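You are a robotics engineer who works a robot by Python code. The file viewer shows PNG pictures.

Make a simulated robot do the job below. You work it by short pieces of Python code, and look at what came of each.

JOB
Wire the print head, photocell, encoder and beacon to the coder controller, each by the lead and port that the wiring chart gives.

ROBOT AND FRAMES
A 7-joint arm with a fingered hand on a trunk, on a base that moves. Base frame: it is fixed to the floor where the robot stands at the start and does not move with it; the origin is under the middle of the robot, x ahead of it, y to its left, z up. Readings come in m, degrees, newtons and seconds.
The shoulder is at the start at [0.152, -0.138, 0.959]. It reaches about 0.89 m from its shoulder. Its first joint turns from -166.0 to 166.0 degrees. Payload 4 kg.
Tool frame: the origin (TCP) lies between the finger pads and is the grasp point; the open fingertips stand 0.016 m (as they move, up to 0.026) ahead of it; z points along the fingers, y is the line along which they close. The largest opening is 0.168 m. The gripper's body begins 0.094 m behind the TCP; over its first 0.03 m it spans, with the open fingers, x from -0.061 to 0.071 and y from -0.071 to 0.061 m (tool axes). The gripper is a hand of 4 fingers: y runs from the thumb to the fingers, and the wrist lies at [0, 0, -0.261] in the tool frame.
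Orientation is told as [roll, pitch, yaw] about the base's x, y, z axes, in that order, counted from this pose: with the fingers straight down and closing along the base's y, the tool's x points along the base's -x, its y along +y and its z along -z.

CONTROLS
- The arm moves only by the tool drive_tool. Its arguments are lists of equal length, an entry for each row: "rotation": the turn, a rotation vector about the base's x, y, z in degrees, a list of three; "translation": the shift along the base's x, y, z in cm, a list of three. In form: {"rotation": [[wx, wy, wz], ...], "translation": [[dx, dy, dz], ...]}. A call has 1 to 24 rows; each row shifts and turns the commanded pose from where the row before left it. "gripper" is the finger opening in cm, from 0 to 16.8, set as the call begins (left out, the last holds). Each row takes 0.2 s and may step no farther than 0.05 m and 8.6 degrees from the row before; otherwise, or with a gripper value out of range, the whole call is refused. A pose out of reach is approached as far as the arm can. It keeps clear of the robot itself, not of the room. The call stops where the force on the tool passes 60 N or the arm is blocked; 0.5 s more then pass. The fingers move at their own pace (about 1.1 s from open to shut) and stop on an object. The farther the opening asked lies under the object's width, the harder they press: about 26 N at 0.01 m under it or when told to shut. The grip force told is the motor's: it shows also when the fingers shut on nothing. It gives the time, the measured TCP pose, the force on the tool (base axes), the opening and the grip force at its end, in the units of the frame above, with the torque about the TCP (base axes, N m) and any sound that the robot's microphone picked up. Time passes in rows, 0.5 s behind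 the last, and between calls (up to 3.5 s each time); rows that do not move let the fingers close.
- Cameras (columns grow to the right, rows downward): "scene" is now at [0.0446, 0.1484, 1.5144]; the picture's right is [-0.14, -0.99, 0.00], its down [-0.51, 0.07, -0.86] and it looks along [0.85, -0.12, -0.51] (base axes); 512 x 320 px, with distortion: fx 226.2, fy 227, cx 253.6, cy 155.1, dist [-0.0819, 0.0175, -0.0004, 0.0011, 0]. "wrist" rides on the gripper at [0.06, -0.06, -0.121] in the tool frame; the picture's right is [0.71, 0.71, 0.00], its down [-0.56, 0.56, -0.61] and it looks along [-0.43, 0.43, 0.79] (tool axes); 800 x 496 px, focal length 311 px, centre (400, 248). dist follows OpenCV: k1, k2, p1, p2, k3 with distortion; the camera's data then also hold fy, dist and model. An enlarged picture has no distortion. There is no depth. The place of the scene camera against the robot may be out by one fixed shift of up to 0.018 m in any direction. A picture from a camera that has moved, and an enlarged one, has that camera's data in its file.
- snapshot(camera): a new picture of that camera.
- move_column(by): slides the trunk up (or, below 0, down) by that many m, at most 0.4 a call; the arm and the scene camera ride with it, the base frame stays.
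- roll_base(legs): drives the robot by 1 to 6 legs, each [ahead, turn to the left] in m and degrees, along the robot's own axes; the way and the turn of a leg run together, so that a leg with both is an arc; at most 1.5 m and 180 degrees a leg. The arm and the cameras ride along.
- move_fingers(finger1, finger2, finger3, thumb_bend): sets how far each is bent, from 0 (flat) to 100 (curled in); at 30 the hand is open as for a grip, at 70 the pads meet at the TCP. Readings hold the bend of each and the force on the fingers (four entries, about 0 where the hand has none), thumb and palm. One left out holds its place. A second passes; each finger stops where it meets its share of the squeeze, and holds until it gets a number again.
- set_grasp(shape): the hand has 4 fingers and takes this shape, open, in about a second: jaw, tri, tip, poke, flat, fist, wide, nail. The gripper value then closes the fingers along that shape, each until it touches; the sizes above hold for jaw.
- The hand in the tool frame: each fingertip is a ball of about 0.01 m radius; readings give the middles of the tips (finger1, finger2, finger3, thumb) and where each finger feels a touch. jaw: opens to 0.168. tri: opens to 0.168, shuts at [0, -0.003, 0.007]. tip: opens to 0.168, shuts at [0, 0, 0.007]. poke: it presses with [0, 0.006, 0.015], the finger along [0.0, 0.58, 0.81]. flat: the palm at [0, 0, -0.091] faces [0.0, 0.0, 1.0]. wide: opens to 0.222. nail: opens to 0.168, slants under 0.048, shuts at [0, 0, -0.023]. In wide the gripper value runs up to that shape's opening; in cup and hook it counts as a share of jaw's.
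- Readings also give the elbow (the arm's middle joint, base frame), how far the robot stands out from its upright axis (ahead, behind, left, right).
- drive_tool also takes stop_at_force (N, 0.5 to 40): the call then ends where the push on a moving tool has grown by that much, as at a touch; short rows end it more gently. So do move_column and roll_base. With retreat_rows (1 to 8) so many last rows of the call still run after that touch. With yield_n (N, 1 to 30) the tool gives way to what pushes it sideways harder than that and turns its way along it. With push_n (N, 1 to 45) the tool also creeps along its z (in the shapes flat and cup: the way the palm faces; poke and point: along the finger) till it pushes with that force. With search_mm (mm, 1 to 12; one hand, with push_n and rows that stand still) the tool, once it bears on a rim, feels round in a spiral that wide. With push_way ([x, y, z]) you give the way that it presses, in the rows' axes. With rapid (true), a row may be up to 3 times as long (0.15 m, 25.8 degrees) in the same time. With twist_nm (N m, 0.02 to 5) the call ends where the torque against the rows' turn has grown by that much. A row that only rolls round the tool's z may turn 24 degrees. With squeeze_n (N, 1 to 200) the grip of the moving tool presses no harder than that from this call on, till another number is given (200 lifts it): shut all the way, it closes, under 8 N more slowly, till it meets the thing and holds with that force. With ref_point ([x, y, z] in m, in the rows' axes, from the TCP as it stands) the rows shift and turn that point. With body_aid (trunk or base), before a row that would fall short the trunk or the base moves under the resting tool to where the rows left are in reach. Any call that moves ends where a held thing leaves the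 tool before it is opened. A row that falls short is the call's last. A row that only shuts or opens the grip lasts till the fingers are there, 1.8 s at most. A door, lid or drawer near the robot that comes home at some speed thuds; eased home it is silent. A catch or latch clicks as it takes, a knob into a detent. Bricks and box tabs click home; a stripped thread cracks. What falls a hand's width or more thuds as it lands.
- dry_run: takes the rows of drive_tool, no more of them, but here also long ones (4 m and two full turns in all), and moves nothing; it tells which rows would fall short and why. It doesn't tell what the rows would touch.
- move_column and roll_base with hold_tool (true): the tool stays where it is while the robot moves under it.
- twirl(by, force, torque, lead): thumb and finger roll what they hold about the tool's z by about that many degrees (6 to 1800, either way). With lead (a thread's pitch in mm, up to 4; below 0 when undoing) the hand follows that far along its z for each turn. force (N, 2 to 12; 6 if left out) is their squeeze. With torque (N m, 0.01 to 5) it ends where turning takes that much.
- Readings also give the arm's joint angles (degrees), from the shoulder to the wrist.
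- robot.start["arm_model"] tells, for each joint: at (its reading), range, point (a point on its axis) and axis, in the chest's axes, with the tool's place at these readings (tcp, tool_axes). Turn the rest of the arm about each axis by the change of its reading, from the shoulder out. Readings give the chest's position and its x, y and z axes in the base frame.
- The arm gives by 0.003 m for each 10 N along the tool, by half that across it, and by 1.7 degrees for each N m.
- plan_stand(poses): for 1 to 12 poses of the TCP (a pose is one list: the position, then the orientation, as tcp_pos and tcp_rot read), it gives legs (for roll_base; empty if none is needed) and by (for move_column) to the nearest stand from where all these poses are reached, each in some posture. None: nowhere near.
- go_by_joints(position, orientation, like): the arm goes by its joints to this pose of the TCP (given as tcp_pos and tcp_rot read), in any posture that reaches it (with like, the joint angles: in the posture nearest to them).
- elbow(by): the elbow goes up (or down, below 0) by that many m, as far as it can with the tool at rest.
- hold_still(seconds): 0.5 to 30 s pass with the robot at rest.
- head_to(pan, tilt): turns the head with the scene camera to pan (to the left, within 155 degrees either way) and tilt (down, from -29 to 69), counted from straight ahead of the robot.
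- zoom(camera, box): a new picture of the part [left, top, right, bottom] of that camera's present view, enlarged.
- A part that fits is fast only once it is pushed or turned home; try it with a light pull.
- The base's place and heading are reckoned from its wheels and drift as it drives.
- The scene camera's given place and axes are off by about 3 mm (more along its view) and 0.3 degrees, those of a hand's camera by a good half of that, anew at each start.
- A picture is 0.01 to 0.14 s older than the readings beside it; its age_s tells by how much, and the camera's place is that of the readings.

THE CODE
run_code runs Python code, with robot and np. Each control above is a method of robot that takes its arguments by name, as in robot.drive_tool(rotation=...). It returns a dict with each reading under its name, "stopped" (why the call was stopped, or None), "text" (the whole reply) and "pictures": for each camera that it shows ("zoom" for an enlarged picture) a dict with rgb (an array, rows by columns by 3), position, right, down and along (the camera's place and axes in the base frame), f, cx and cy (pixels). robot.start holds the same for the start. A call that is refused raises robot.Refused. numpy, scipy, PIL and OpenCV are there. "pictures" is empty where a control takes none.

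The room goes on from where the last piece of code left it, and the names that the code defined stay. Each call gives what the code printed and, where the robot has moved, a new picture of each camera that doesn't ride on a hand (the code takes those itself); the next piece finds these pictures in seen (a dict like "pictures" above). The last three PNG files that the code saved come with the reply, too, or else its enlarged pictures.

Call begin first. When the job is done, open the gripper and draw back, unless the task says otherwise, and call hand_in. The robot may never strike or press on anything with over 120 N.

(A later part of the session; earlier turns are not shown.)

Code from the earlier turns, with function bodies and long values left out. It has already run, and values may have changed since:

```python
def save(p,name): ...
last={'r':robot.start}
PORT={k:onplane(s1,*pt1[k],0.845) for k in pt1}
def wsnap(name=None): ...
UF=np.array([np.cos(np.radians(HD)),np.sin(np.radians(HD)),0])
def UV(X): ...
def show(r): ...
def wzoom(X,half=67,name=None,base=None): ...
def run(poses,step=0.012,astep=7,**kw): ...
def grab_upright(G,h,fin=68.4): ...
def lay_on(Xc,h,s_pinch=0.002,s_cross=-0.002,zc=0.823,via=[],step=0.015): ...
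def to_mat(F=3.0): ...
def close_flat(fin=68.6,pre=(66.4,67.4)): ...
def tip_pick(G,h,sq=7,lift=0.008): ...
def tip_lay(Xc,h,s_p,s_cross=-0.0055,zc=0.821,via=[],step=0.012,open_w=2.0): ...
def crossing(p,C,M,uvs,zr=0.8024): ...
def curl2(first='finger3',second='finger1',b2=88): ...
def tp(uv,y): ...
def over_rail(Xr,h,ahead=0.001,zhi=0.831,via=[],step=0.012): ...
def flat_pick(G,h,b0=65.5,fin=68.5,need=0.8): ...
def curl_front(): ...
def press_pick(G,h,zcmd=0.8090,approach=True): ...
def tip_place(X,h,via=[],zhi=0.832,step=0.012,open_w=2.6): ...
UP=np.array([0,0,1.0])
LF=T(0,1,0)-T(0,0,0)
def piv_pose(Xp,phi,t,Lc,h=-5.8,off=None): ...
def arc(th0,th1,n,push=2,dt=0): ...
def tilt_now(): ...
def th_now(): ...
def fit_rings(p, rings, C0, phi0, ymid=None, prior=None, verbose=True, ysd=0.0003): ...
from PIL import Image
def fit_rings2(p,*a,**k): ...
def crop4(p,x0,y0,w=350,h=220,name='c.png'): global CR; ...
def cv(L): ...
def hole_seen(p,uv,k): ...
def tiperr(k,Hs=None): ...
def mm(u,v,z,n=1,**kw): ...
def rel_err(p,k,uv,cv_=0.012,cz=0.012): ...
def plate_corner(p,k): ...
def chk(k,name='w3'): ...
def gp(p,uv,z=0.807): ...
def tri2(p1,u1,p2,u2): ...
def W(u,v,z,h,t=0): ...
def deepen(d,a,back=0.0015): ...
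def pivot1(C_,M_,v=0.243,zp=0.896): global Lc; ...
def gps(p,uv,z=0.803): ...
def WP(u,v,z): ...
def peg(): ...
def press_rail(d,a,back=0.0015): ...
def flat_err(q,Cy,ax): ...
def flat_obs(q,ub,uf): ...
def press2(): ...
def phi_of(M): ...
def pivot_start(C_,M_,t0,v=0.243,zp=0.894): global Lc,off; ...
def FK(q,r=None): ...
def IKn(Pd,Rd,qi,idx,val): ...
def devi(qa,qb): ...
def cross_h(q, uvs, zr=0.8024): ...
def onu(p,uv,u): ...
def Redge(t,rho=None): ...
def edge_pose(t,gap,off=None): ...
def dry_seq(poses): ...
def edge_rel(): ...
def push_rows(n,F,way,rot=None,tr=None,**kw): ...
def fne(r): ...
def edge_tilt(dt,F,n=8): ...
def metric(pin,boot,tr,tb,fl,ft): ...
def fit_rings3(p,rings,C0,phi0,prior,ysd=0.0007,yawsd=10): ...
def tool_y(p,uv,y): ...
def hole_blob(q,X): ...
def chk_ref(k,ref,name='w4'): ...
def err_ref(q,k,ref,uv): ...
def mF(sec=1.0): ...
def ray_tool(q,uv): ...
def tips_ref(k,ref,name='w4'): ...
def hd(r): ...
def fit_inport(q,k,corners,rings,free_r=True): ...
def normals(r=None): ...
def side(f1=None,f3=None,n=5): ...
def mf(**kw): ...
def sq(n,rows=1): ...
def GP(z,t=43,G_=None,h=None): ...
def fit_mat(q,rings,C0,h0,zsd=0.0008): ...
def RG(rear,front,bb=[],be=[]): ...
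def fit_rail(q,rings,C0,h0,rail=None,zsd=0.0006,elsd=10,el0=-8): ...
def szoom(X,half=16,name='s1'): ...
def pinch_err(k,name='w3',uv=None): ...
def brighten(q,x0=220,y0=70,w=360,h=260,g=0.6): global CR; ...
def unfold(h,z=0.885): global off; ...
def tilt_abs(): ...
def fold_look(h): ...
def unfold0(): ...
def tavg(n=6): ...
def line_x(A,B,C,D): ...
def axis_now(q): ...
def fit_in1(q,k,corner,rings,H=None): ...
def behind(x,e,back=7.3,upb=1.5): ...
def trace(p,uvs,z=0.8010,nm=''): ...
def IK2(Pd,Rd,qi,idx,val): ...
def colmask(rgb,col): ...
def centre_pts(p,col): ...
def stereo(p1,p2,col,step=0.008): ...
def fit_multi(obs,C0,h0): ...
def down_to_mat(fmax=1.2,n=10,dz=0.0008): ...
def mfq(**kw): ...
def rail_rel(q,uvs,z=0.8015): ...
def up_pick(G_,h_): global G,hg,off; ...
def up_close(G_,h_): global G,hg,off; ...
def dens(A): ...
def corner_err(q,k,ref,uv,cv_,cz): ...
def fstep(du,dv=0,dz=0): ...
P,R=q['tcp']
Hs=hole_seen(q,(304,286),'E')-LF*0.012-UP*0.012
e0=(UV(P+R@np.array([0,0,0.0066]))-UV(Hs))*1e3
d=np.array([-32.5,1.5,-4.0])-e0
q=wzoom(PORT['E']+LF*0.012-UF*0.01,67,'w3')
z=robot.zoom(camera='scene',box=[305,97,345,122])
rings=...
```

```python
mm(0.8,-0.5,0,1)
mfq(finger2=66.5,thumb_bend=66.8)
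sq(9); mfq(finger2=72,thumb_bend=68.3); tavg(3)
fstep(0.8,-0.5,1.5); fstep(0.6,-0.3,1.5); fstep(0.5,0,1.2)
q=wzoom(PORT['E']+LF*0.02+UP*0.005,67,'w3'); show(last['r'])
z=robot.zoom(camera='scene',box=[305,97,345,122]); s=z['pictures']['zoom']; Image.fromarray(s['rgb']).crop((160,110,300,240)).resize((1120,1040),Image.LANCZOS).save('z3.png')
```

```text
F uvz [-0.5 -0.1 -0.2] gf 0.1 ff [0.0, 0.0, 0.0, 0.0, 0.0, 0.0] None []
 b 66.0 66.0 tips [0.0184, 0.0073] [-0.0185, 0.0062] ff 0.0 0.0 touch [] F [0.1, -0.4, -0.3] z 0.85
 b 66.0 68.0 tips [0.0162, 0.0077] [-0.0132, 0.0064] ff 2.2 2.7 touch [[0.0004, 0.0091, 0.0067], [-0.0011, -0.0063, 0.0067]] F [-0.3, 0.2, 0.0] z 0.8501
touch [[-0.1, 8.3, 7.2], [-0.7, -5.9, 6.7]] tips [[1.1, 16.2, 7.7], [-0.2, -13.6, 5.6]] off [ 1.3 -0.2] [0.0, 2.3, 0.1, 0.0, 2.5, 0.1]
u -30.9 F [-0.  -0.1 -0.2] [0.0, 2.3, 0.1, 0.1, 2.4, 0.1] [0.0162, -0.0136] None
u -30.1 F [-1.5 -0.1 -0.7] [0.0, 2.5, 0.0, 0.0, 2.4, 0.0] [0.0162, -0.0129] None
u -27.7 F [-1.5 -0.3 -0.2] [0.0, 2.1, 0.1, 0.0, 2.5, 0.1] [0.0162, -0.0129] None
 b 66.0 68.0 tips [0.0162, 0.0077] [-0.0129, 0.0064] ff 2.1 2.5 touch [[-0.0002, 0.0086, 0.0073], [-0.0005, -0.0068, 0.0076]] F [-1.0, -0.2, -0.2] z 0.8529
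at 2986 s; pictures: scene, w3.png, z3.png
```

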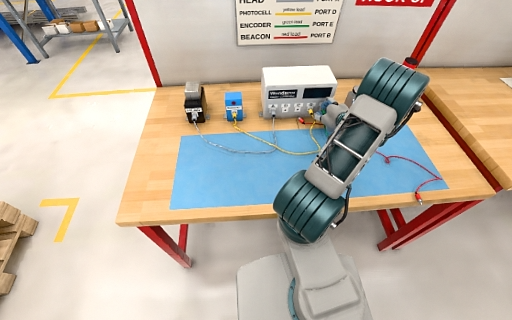

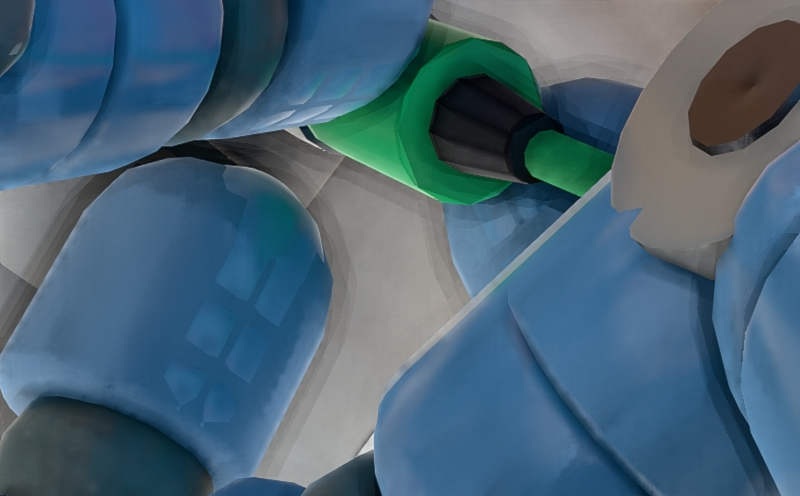

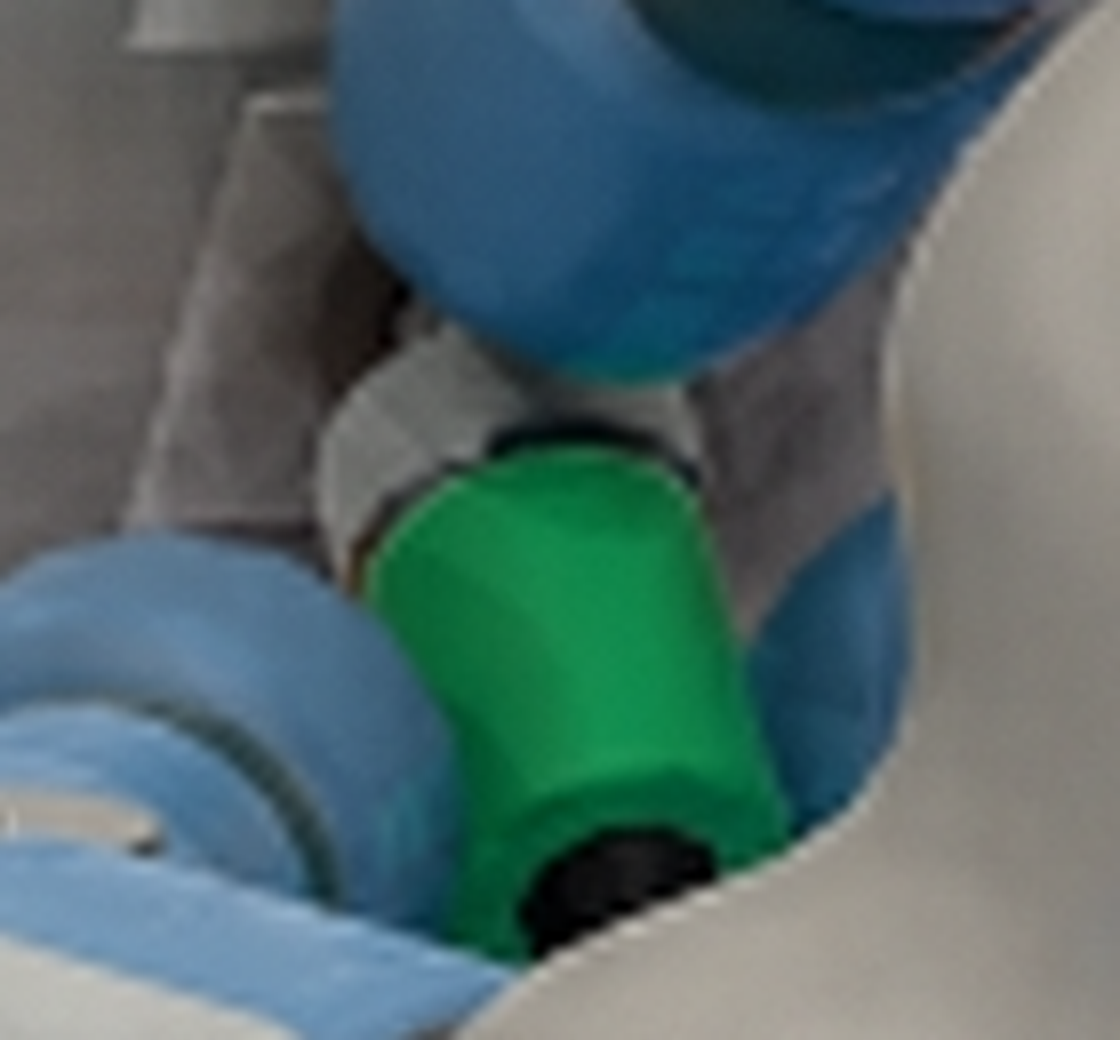

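```python
fstep(-0.3,-1.0,0.3)
sq(19); mfq(finger2=72,thumb_bend=68.5); tavg(2)
for i in range(3):
    F=fstep(0.8)
    if F<-4.2: break
fstep(0.2,0,0.8); fstep(0.2,0,-1.4); fstep(0.2,0,0.6)
q=wzoom(PORT['E']+LF*0.02+UP*0.005,67,'w3'); show(last['r'])
def szE():
    z=robot.zoom(camera='scene',box=[305,97,345,122]); s=z['pictures']['zoom']; Image.fromarray(s['rgb']).crop((160,110,300,240)).resize((1120,1040),Image.LANCZOS).save('z3.png')
szE()
```

```text
u -27.7 F [-0.9 -0.1  0.1] [0.0, 2.2, 0.0, 0.1, 2.3, 0.1] [0.0162, -0.0129] None
 b 67.0 69.0 tips [0.0143, 0.0077] [-0.0122, 0.0075] ff 7.4 7.4 touch [[0.0002, 0.0082, 0.0075], [-0.0011, -0.0061, 0.0071]] F [-1.3, 0.1, -0.2] z 0.8529
touch [[0.4, 7.9, 7.0], [-1.4, -6.4, 7.0]] tips [[-0.4, 15.1, 8.0], [-0.3, -12.2, 7.5]] off [-0.1  1.2] [0.0, 7.3, 0.1, 0.0, 7.8, 0.0]
u -27.7 F [-1.9 -0.6 -0.6] [0.1, 7.3, 0.0, 0.1, 7.8, 0.1] [0.0151, -0.0122] None
u -27.0 F [-4.3 -0.6 -0.3] [0.1, 7.7, 0.0, 0.0, 8.1, 0.1] [0.0151, -0.0122] None
u -25.3 F [-4.8 -0.3 -0.7] [0.1, 7.7, 0.0, 0.0, 8.1, 0.0] [0.0151, -0.0122] None
u -27.0 F [-3.5 -0.5 -0.2] [0.1, 7.6, 0.0, 0.0, 8.0, 0.0] [0.0151, -0.0122] None
u -25.8 F [-4.7 -0.1 -0.4] [0.0, 7.7, 0.0, 0.0, 8.2, 0.1] [0.0151, -0.0122] None
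 b 67.0 69.0 tips [0.0151, 0.008] [-0.0122, 0.0075] ff 7.7 8.2 touch [[-0.0001, 0.0078, 0.0076], [-0.0008, -0.0061, 0.007]] F [-4.2, -0.2, 0.1] z 0.8552
at 2994 s; pictures: scene, w3.png, z3.png
```

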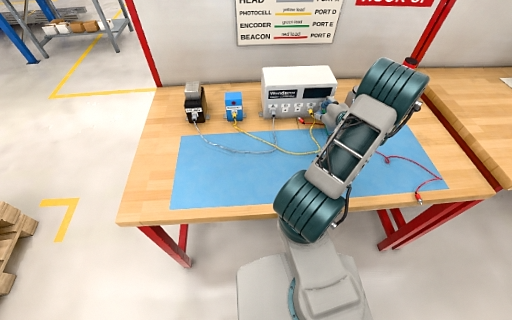

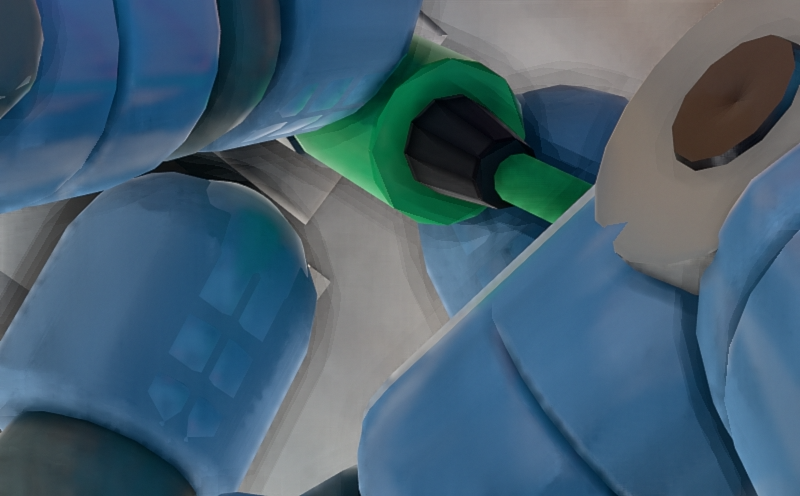

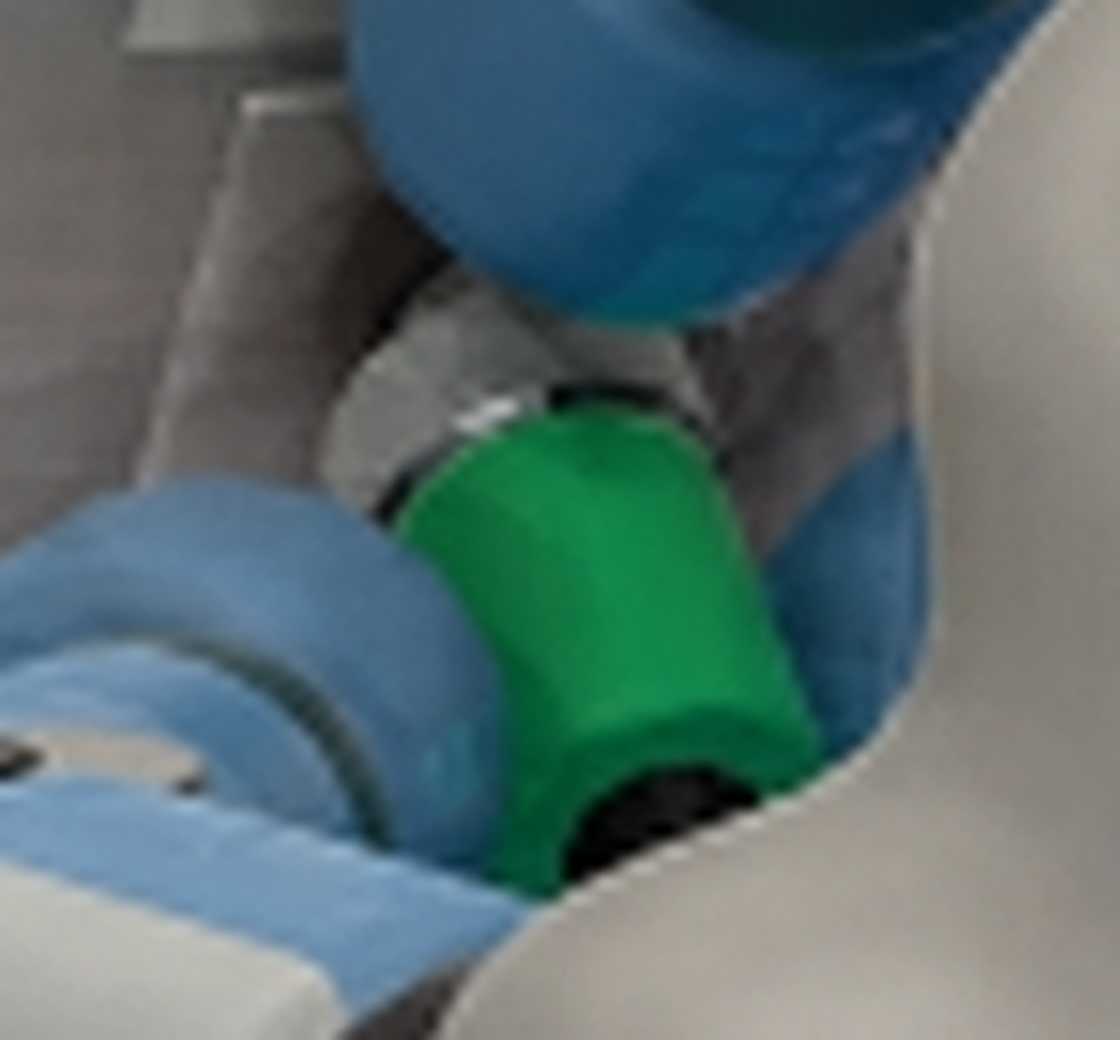

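```python
fstep(0.3,1.6,0); fstep(0.3,-2.6,0); fstep(0.2,1.0,0)
fstep(-1.0)
mfq(finger2=64,thumb_bend=64.3)
mm(-8,0,0,3); last['r']=robot.hold_still(seconds=0.6)
q=wzoom(PORT['E']+LF*0.012-UF*0.01,67,'w3'); szE()
```

```text
u -25.2 F [-3.4 -0.7 -0.4] [0.1, 7.5, 0.0, 0.1, 8.3, 0.0] [0.0151, -0.0122] None
u -26.4 F [-2.9  0.4 -0.9] [0.1, 7.9, 0.0, 0.1, 7.0, 0.0] [0.0151, -0.0122] None
u -26.0 F [-4.4  0.7 -0.5] [0.0, 8.1, 0.1, 0.0, 7.6, 0.0] [0.0151, -0.0122] None
u -26.1 F [-3.4  0.2 -0.3] [0.0, 7.8, 0.2, 0.0, 7.4, 0.0] [0.0151, -0.0122] None
 b 64.0 63.0 tips [0.0209, 0.0066] [-0.0224, 0.0061] ff 0.1 0.0 touch [] F [0.4, 0.0, 0.3] z 0.8545
F uvz [ 0.3  0.9 -0.3] gf 0.0 ff [0.0, 0.1, 0.0, 0.1, 0.0, 0.0] None []
at 3000 s; pictures: scene, w3.png, z3.png
```

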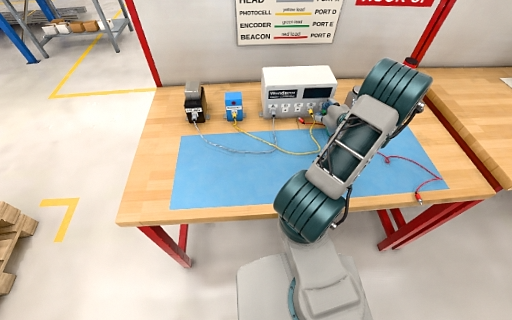

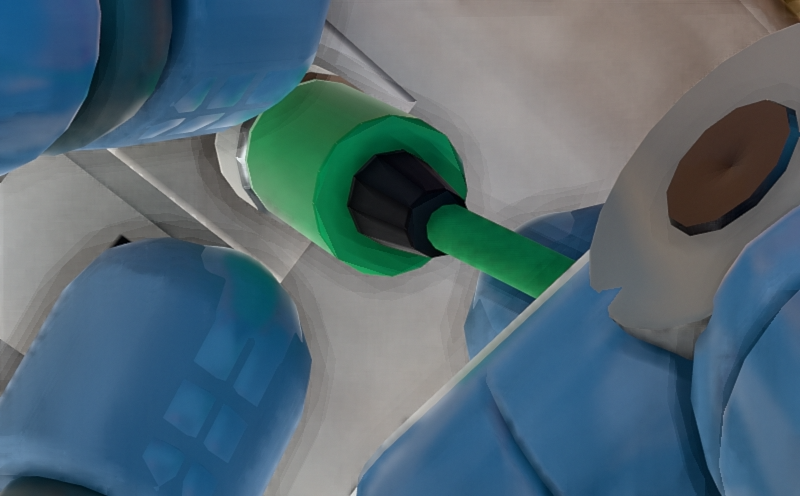

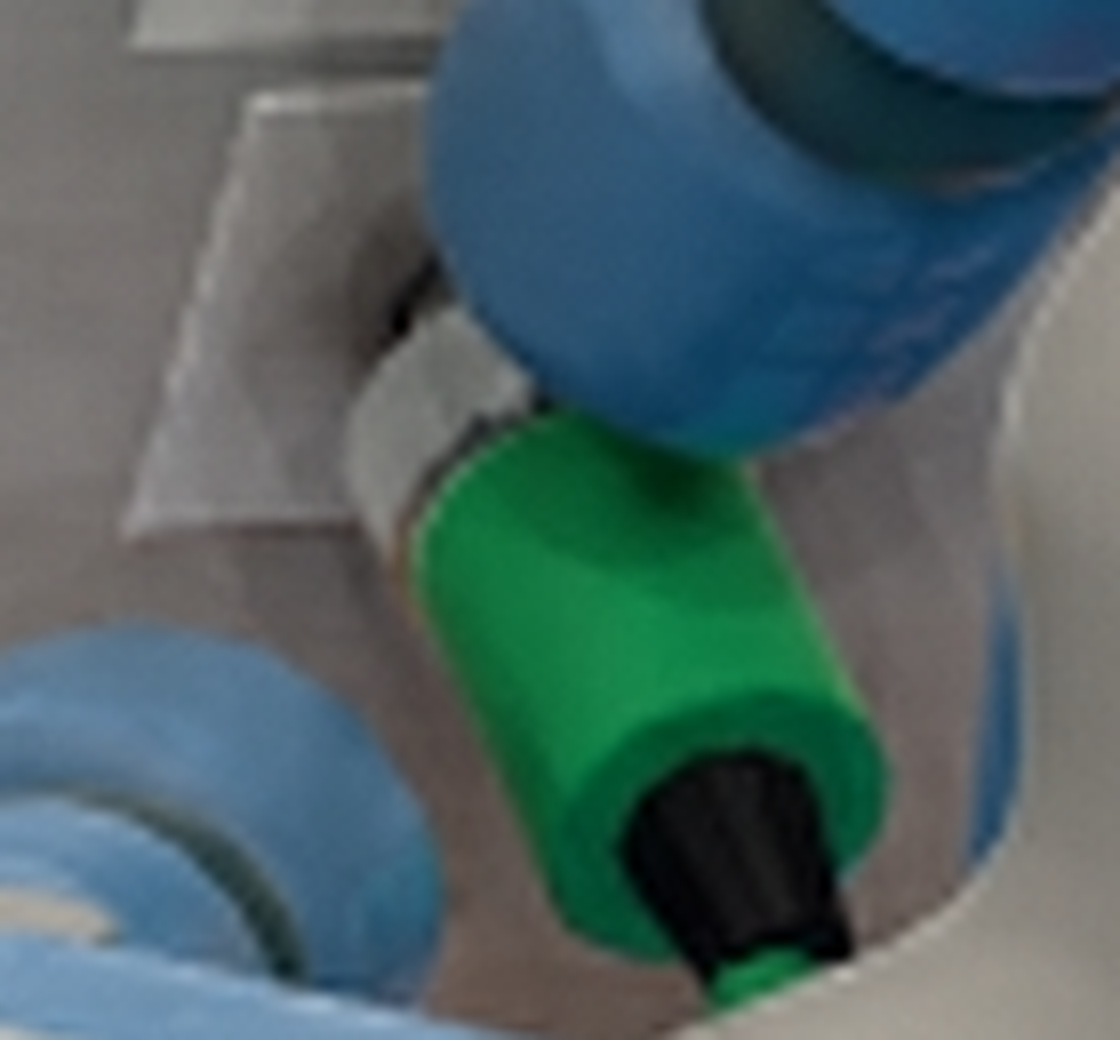

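```python
rings=RG([(388,115),(418,118),(445,135),(462,165),(467,195),(358,126),(330,152),(316,185),(316,225),(333,257),(360,274),(392,277),(420,267)],[(320,80),(295,86),(265,108),(249,138),(249,175),(262,203)],[(403,149),(378,154),(355,176),(347,206),(358,232)],[(466,205),(458,193),(442,188),(420,195),(407,214),(409,240),(428,257)])
Hs=hole_seen(q,(415,101),'E')-LF*0.012+UP*0.012; Hs2=hole_seen(q,(280,283),'E')-LF*0.012-UP*0.012; print((UV(Hs)-UV(Hs2))*1e3); Hs=(Hs+Hs2)/2
x=fit_in1(q,'E',None,rings,H=Hs)
Ct,Mt=fit_rings3(q,rings,[-0.006,0,0.016],57,-0.010,ysd=0.004,yawsd=20)
P,R=q['tcp']; e0=(UV(P+R@np.array([0,0,0.0068]))-UV(Hs))*1e3; print('closed-tip centre',e0.round(1))
print('boot pt in hole frame (free fit)',((UV(P+R@(Ct-0.017*Mt[:,0]))-UV(Hs))*1e3).round(1))
behind(x,None,upb=0)
```

```text
[ 8.53809211e-15 -1.73125548e-01  4.25510668e-01]
depth 1.5 yaw 2.2 pitch -3.2 rms 1.7 tips s -8.4 lat -0.0 up -2.3
rms 0.7 [ 0.2 -0.5 -0.1 -0.3] C [-0.0072  0.0005  0.0147] pitch 59.8 yaw -1.4 pinch s -10.7 off -2.1 pin [-0.0208 -0.0002  0.038 ]
closed-tip centre [-33.7  -1.   -0.5]
boot pt in hole frame (free fit) [-40.2  -0.6   2. ]
target [-42.8  -1.6   2.4]
at 3000 s; pictures: none, as the robot has not moved
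```

```python
mm(-7.0,0.3,2.6,3)
sq(12); mfq(finger2=68,thumb_bend=68); normals()
mfq(finger2=72,thumb_bend=69.3); normals()
q=wzoom(PORT['E']+LF*0.012-UF*0.01,67,'w3'); szE()
```

```text
F uvz [-0.1  0.2  1.1] gf 0.0 ff [0.1, 0.0, 0.1, 0.0, 0.1, 0.1] None []
 b 68.0 68.0 tips [0.0145, 0.0074] [-0.0136, 0.007] ff 0.0 0.1 touch [] F [0.2, -0.2, -0.4] z 0.8539
 b 70.0 69.0 tips [0.0098, 0.0063] [-0.0109, 0.0077] ff 3.1 5.3 touch [[-0.0012, 0.0021, 0.0057], [-0.002, -0.0046, 0.0095]] F [0.9, -0.8, -0.8] z 0.8538
 f 1 contact from tip centre uvz [ 0.4 -7.7  1. ]
 f 3 contact from tip centre uvz [ 1.7  6.4 -0.1]
at 3003 s; pictures: scene, w3.png, z3.png
```

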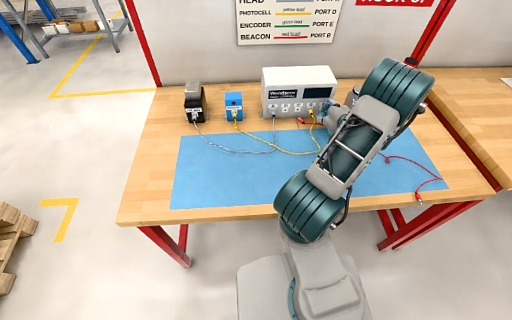

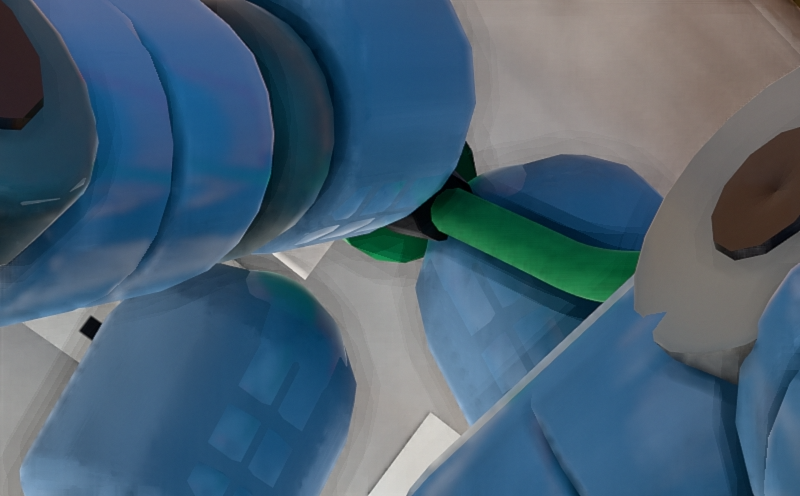

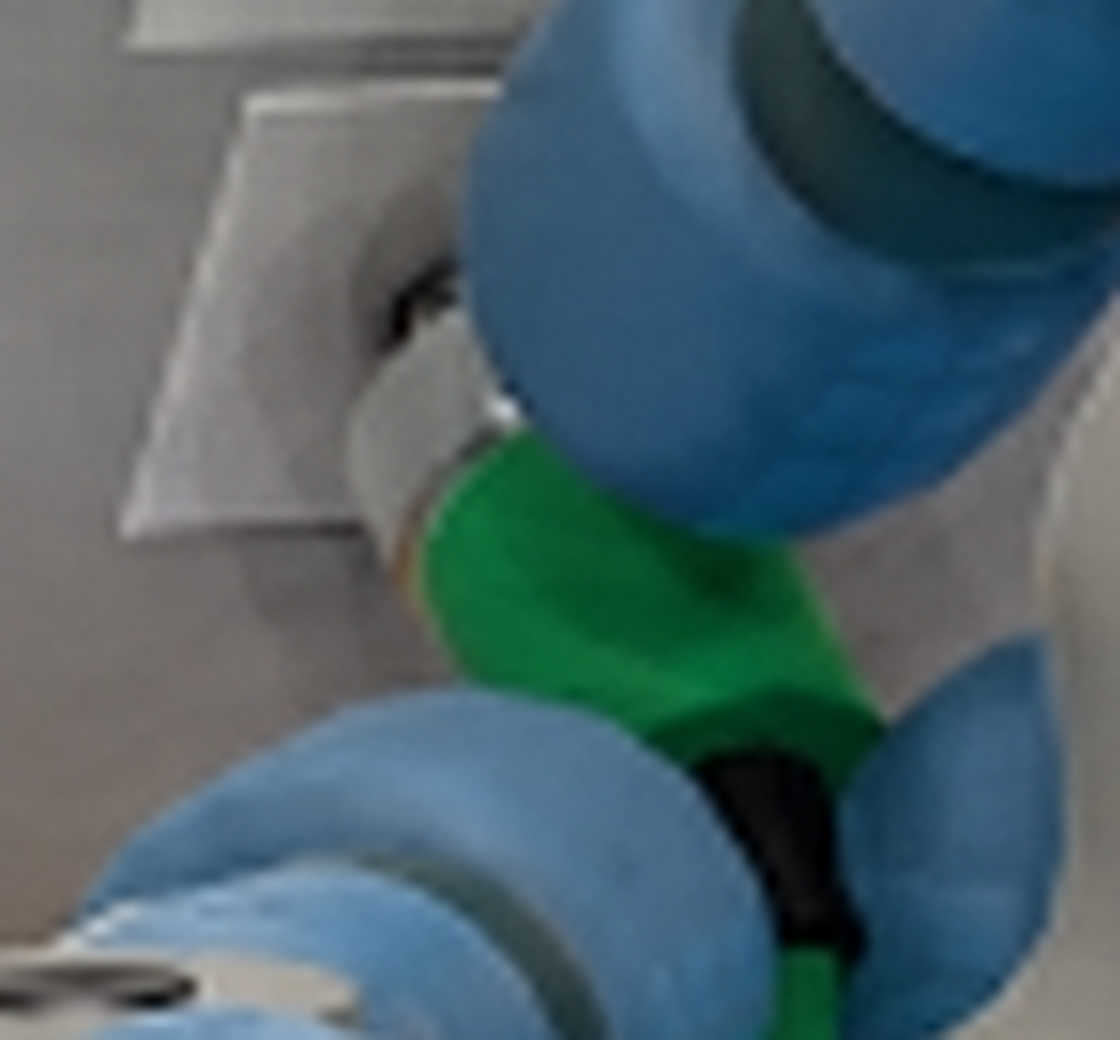

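```python
fstep(0.5,1.5,-0.7); fstep(0.5,1.4,-0.7); normals()
fstep(1.5); fstep(1.5); normals(); show(last['r'])
q=wzoom(PORT['E']+LF*0.012-UF*0.01,67,'w3'); szE()
```

```text
u -40.2 F [-1.8 -1.2  0.4] [0.0, 3.2, 0.0, 0.0, 6.9, 0.1] [0.0098, -0.0109] None
u -40.2 F [-2.2 -1.4  0. ] [0.0, 3.1, 0.0, 0.1, 7.3, 0.1] [0.0098, -0.0109] None
 f 1 contact from tip centre uvz [ 0.1 -8.2  0. ]
 f 3 contact from tip centre uvz [ 3.2  4.9 -0. ]
u -41.2 F [-4.2 -1.2 -0.2] [0.1, 2.7, 0.0, 0.0, 7.5, 0.0] [0.0095, -0.012] None
u -40.0 F [-6.3 -1.6  0.3] [0.0, 2.9, 0.0, 0.0, 8.9, 0.0] [0.0095, -0.012] None
 f 1 contact from tip centre uvz [ 1.1 -8.3 -0.5]
 f 3 contact from tip centre uvz [4.9 4.3 0.9]
 b 70.0 69.0 tips [0.0095, 0.005] [-0.012, 0.0073] ff 2.9 8.9 touch [[0.0003, 0.0011, 0.0058], [-0.0031, -0.008, 0.0111]] F [-7.2, -0.6, -0.3] z 0.8564
at 3007 s; pictures: scene, w3.png, z3.png
```

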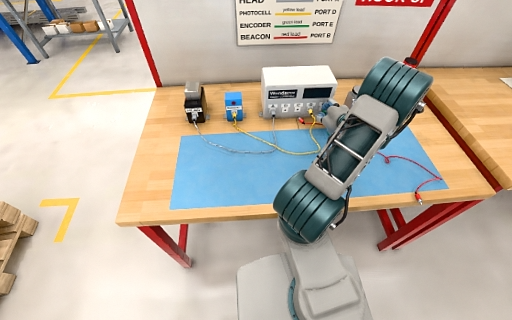

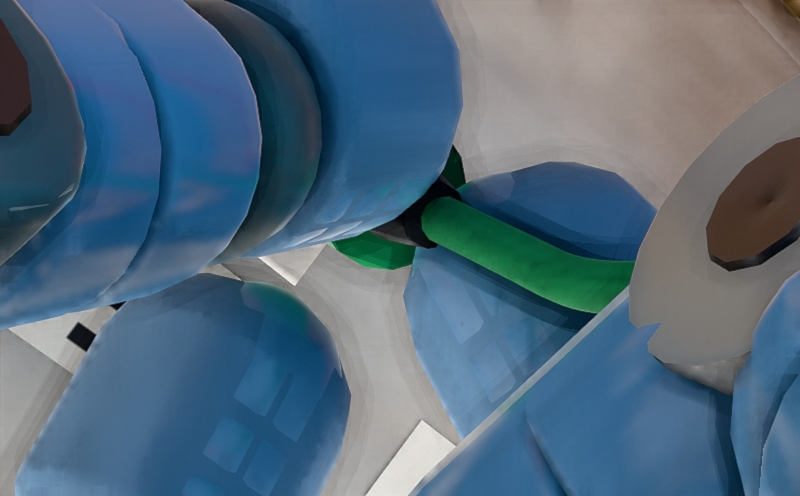

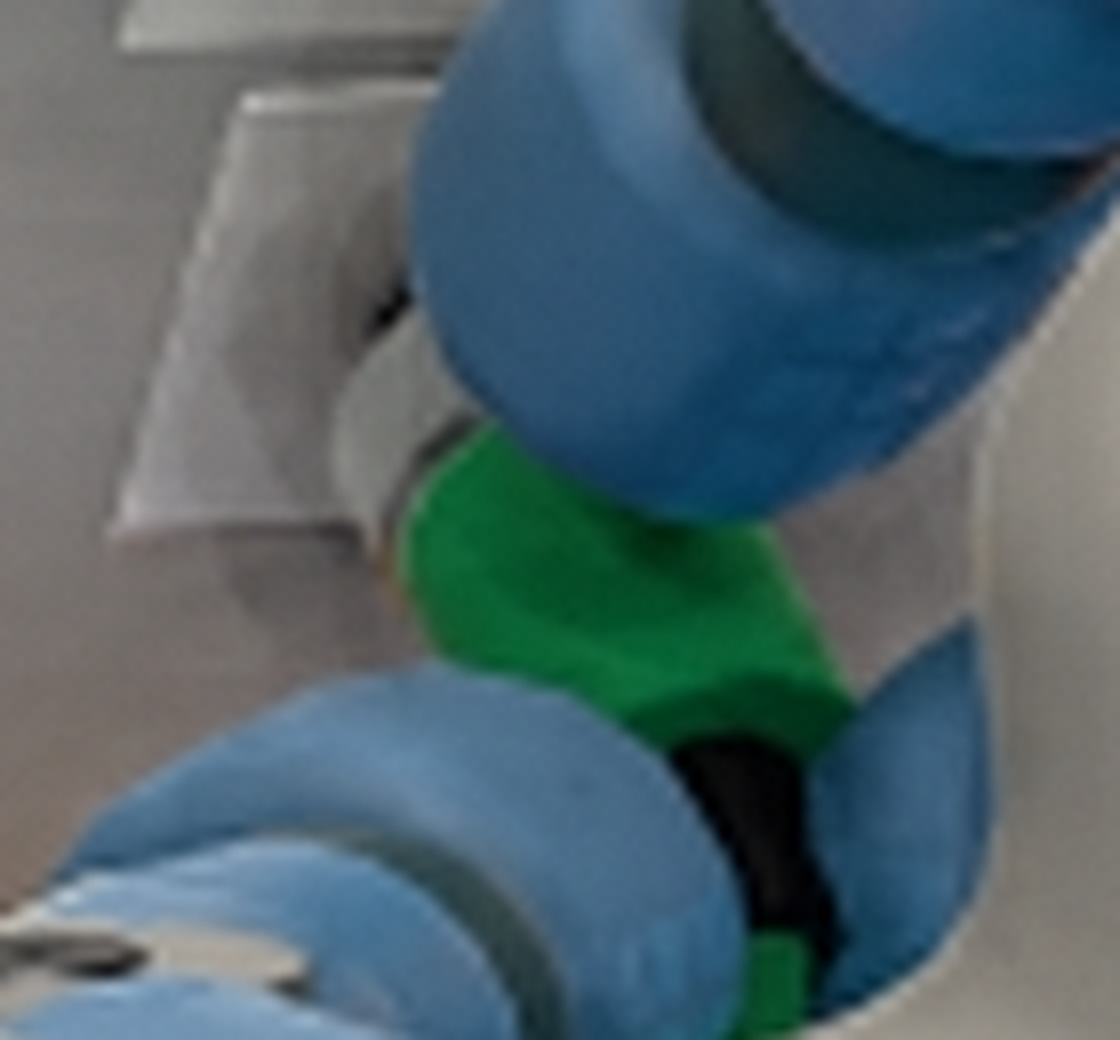

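```python
for i in range(4):
    F=fstep(1.6,0.3,-0.1); 
    if 'heard' in last['r']['text'] or F<-14: break
normals(); show(last['r'])
q=wzoom(PORT['E']+LF*0.012-UF*0.01,67,'w3'); szE()
```

```text
u -40.0 F [-7.7 -1.8  0.1] [0.0, 3.3, 0.1, 0.0, 9.8, 0.0] [0.0095, -0.012] None
u -39.1 F [-8.4 -2.1  0.3] [0.0, 3.6, 0.0, 0.0, 10.2, 0.0] [0.0095, -0.012] None
u -37.2 F [-10.7  -2.2   0.1] [0.0, 3.9, 0.0, 0.0, 11.9, 0.1] [0.0095, -0.012] None
u -35.8 F [-12.7  -2.2   0. ] [0.0, 3.6, 0.0, 0.0, 11.0, 0.1] [0.0099, -0.012] None
 f 1 contact from tip centre uvz [ 2.  -8.   1.3]
 f 3 contact from tip centre uvz [4.  4.4 1.6]
 b 70.0 69.0 tips [0.0099, 0.0055] [-0.012, 0.0073] ff 3.6 11.0 touch [[-0.0018, 0.0018, 0.0061], [-0.0032, -0.0078, 0.0099]] F [-10.8, -1.6, 0.3] z 0.8547
at 3011 s; pictures: scene, w3.png, z3.png
```

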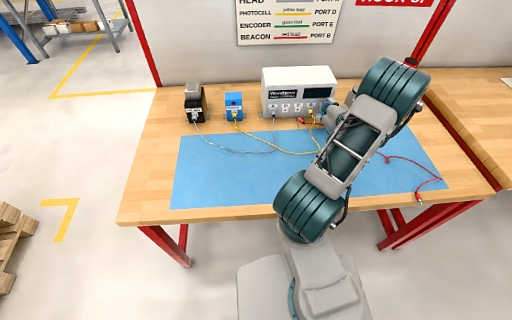

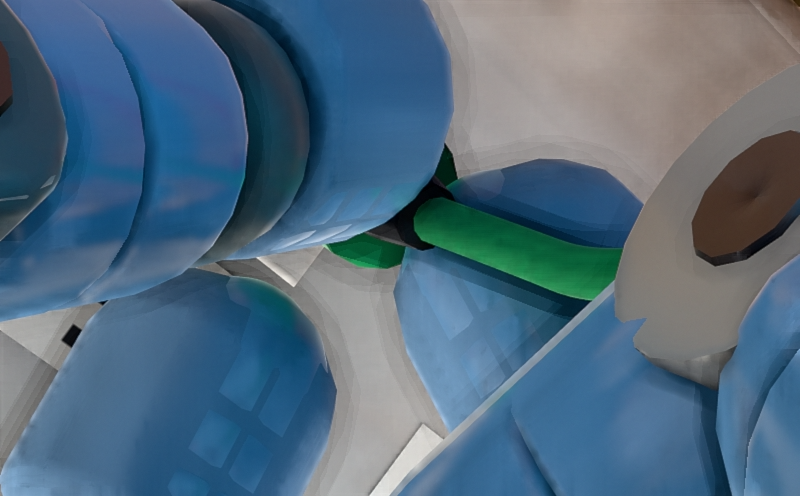

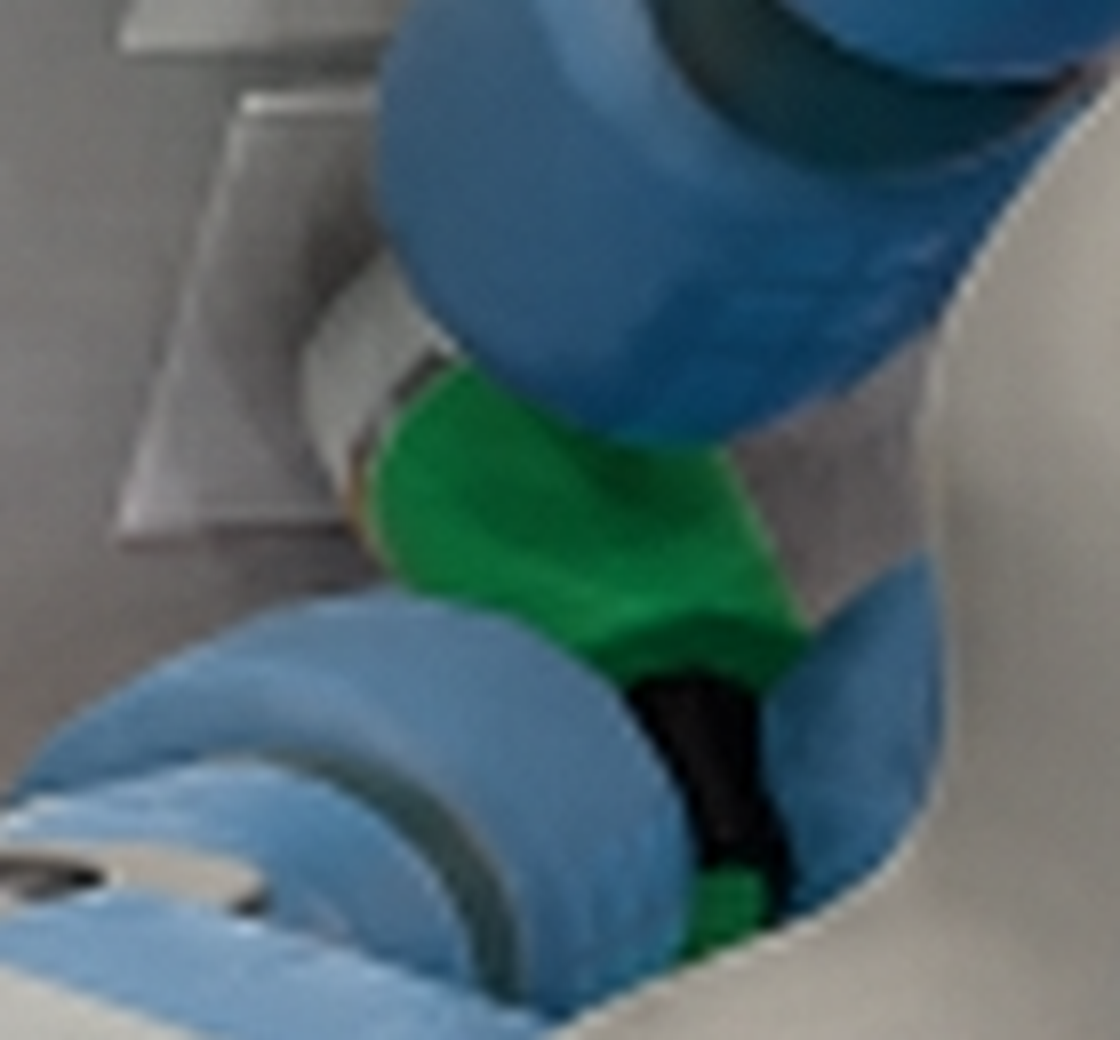

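```python
snap=False
for i in range(4):
    F=fstep(1.6,-0.2,0.1)
    if 'heard' in last['r']['text']: snap=True; break
    if F<-18: break
normals(); show(last['r']); print(snap)
szE()
```

```text
HEARD ['heard: snap']
u -34.0 F [-10.4  -2.   -0.6] [0.0, 3.9, 0.1, 0.0, 11.1, 0.0] [0.0093, -0.012] None
 f 1 contact from tip centre uvz [ 1.  -7.2 -0.4]
 f 3 contact from tip centre uvz [3.9 3.8 1.3]
 b 70.0 69.0 tips [0.0093, 0.0064] [-0.012, 0.0073] ff 3.9 11.1 touch [[-0.0003, 0.0021, 0.0071], [-0.0029, -0.0084, 0.01]] F [-11.3, -1.0, 0.0] z 0.8547
True
at 3012 s; pictures: scene, z3.png
```

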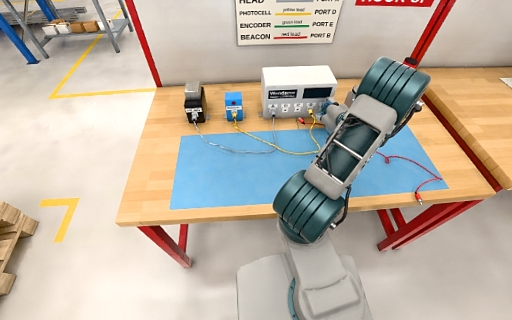

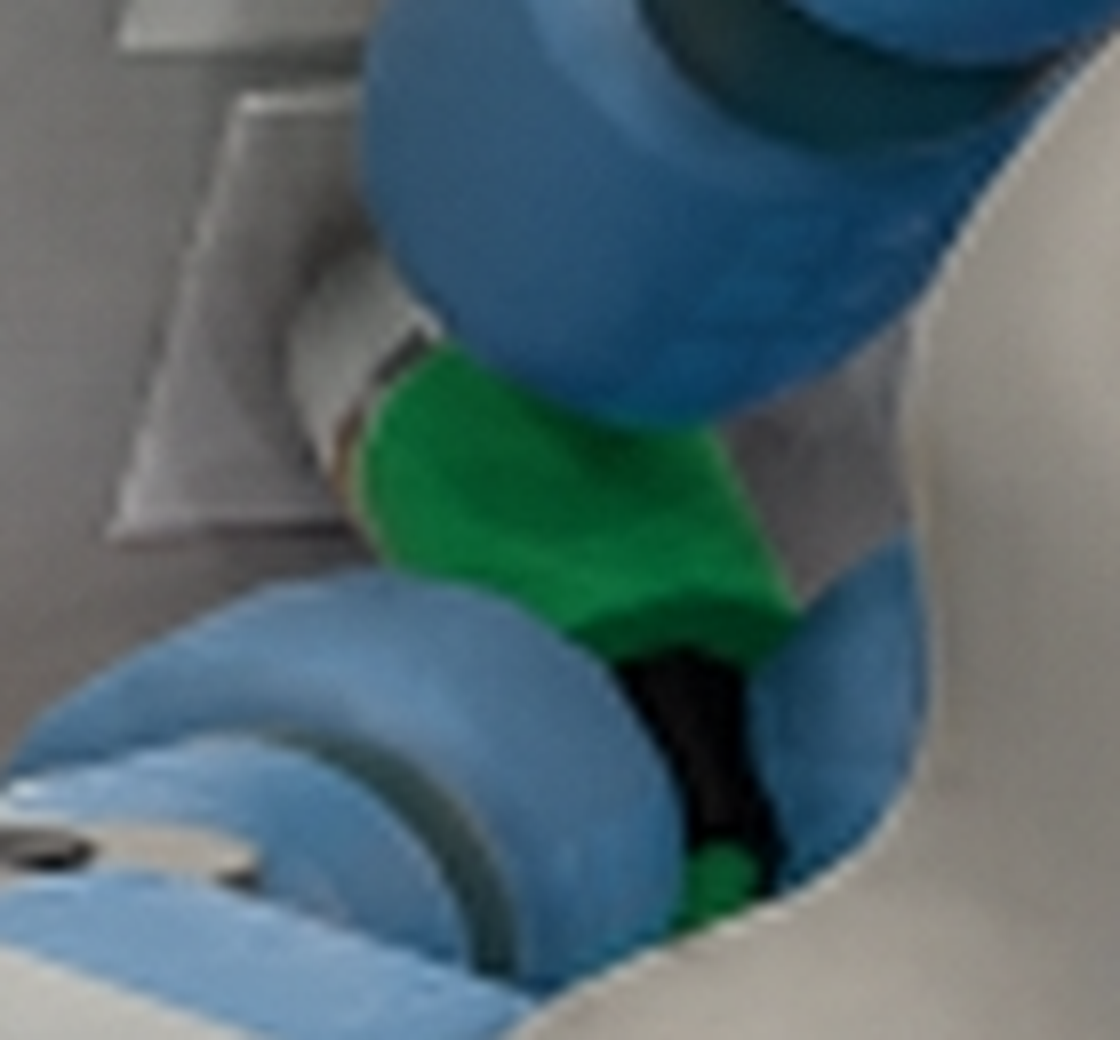

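```python
for i in range(4):
    F=fstep(1.3,-0.1,0.1)
    if F<-16.5: break
fstep(-3.0); sq(200); mfq(finger2=62,thumb_bend=62)
mm(-6,0,1,2); last['r']=robot.hold_still(seconds=0.6)
q=wzoom(PORT['E']+LF*0.012-UF*0.01,67,'w3')
z=robot.zoom(camera='scene',box=[305,97,345,122]); save(z['pictures']['zoom'],'z2.png')
```

```text
u -34.4 F [-12.5  -2.3   0.3] [0.0, 4.5, 0.0, 0.0, 11.7, 0.0] [0.0093, -0.012] None
u -34.1 F [-15.3  -1.7  -0.3] [0.0, 5.0, 0.0, 0.0, 13.4, 0.1] [0.0093, -0.0116] None
u -33.0 F [-17.1  -2.4  -0. ] [0.0, 5.4, 0.0, 0.0, 15.0, 0.1] [0.0096, -0.0108] None
u -33.5 F [-11.3  -2.4  -0.1] [0.0, 3.9, 0.0, 0.0, 12.4, 0.1] [0.0096, -0.0108] None
 b 63.0 61.0 tips [0.0239, 0.0064] [-0.0267, 0.0057] ff 0.0 0.0 touch [] F [0.7, -0.4, 0.3] z 0.8541
F uvz [ 1.   0.2 -0.8] gf 0.1 ff [0.0, 0.1, 0.1, 0.1, 0.0, 0.0] None []
at 3018 s; pictures: scene, w3.png, z2.png
```

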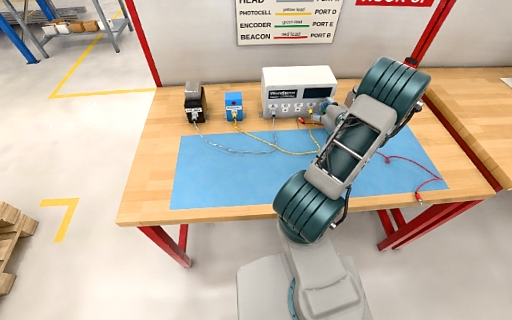

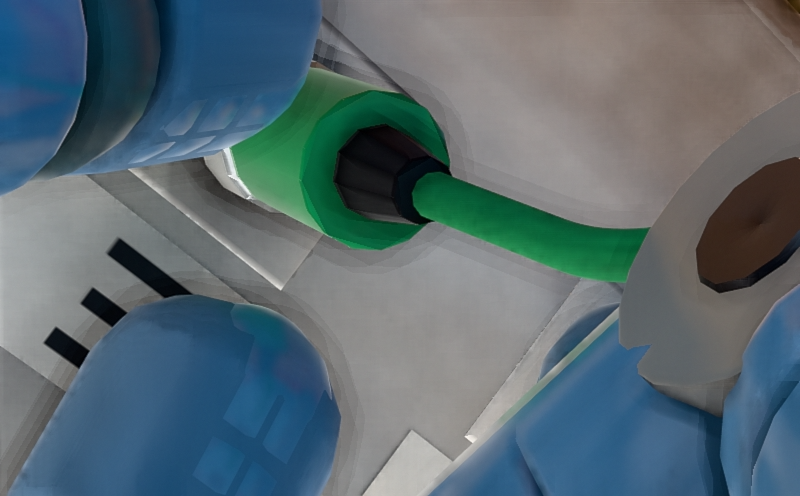

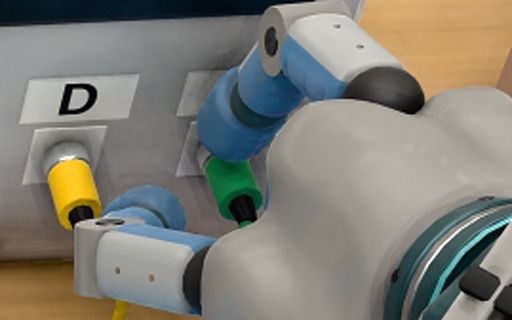

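```python
rings=RG([(372,90),(402,94),(428,111),(444,138),(449,165),(343,101),(315,127),(302,160),(303,200),(320,231),(348,248),(378,250),(408,241)],[(310,67),(231,148),(240,178),(256,198)],[(385,125),(362,130),(340,151),(334,181),(345,207)],[(450,170),(443,161),(428,156),(405,163),(393,182),(396,208),(414,224)])
x=fit_in1(q,'E',(281,291),rings)
mm(-25,0,12,4); mm(-50,0,50,5); print(last['r']['finger forces'])
last['r']=robot.hold_still(seconds=0.5)
z=robot.zoom(camera='scene',box=[262,92,342,142]); save(z['pictures']['zoom'],'z2.png'); w=wsnap('w')
```

```text
depth 8.8 yaw 0.3 pitch -1.0 rms 1.1 tips s -16.3 lat 4.2 up 1.9
F uvz [-0.2 -0.5  0.2] gf 0.0 ff [0.0, 0.0, 0.1, 0.0, 0.0, 0.0] None []
F uvz [ 0.3  0.1 -0.6] gf 0.0 ff [0.0, 0.0, 0.0, 0.1, 0.1, 0.0] None []
[0.0, 0.0, 0.0, 0.1, 0.1, 0.0]
at 3022 s; pictures: scene, z2.png, w.png
```

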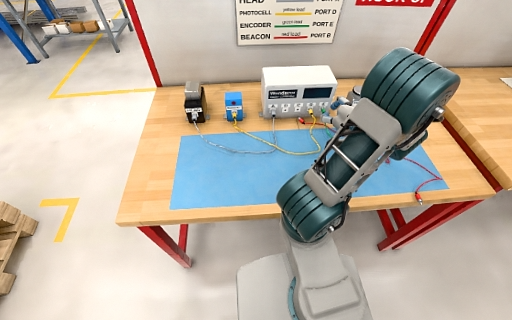

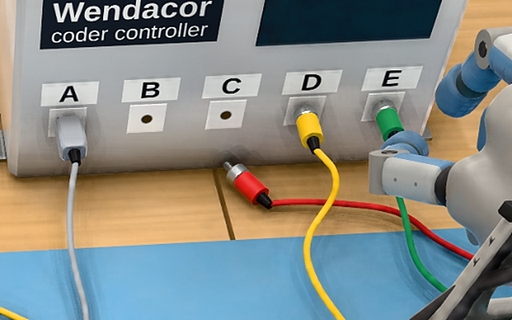

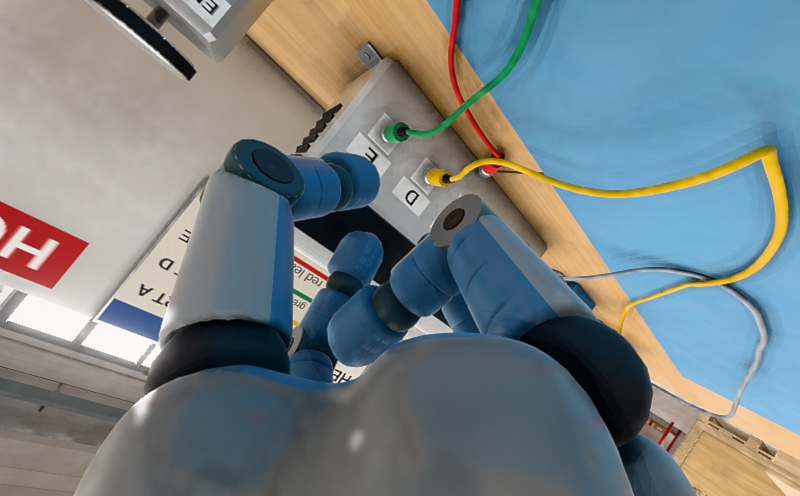

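```python
off=np.array([0,0,0.007])
run([W(-0.2,-0.13,0.94,-5,45),W(-0.23,-0.15,0.97,-10,20),W(-0.23,-0.15,0.99,-15,0)],step=0.015,astep=4)
sq(200); mf(finger2=58,thumb_bend=58); side(f3=10); unfold0()
print(last['r']['joint angles'])
run([W(-0.22,-0.17,1.0,-45,0)],step=0.015,astep=6); last['r']=robot.hold_still(seconds=0.5)
p1=wsnap('wa')
run([W(-0.22,-0.30,1.0,-45,0)],step=0.015,astep=6); last['r']=robot.hold_still(seconds=0.5)
p2=wsnap('wb')
z=robot.zoom(camera='scene',box=[250,90,450,215]); save(z['pictures']['zoom'],'z2.png')
```

```text
[100.0, 57.0, 62.0, 57.0] [0.0004, 0.0371, 0.0069] [0.0004, -0.0371, 0.0068] [0.0, 0.0, 0.0, 0.0, 0.1, 0.0] None F [0.8, 0.7, 0.5]
[100.0, 57.0, 10.0, 57.0] [[-0.0231, 0.0003, -0.0528], [0.0004, 0.0371, 0.0069], [-0.1174, 0.0007, -0.0089], [0.0004, -0.0371, 0.0068]] [0.0, 0.0, 0.0, 0.0, 0.1, 0.0] None
[100.0, 57.0, 10.0, 57.0] [0.0004, 0.0371, 0.0069] [0.0004, -0.0371, 0.0068] [0.1, 0.1, 0.1, 0.0, 0.1, 0.0] None F [0.2, 0.5, -0.2]
[10.0, 57.0, 10.0, 57.0] [[0.1185, 0.0002, -0.0083], [0.0004, 0.0371, 0.0069], [-0.1174, 0.0007, -0.0089], [0.0004, -0.0371, 0.0068]] [0.1, 0.1, 0.0, 0.1, 0.0, 0.0] None
[4.0, 65.0, 5.0, 65.0] [-0.1, 0.0, -14.9] [-7.0, 49.5, 9.7, 93.5, 0.5, 76.8, -122.9]
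[-7.0, 49.5, 9.7, 93.5, 0.5, 76.8, -122.9]
at 3047 s; pictures: scene, wa.png, wb.png, z2.png
```

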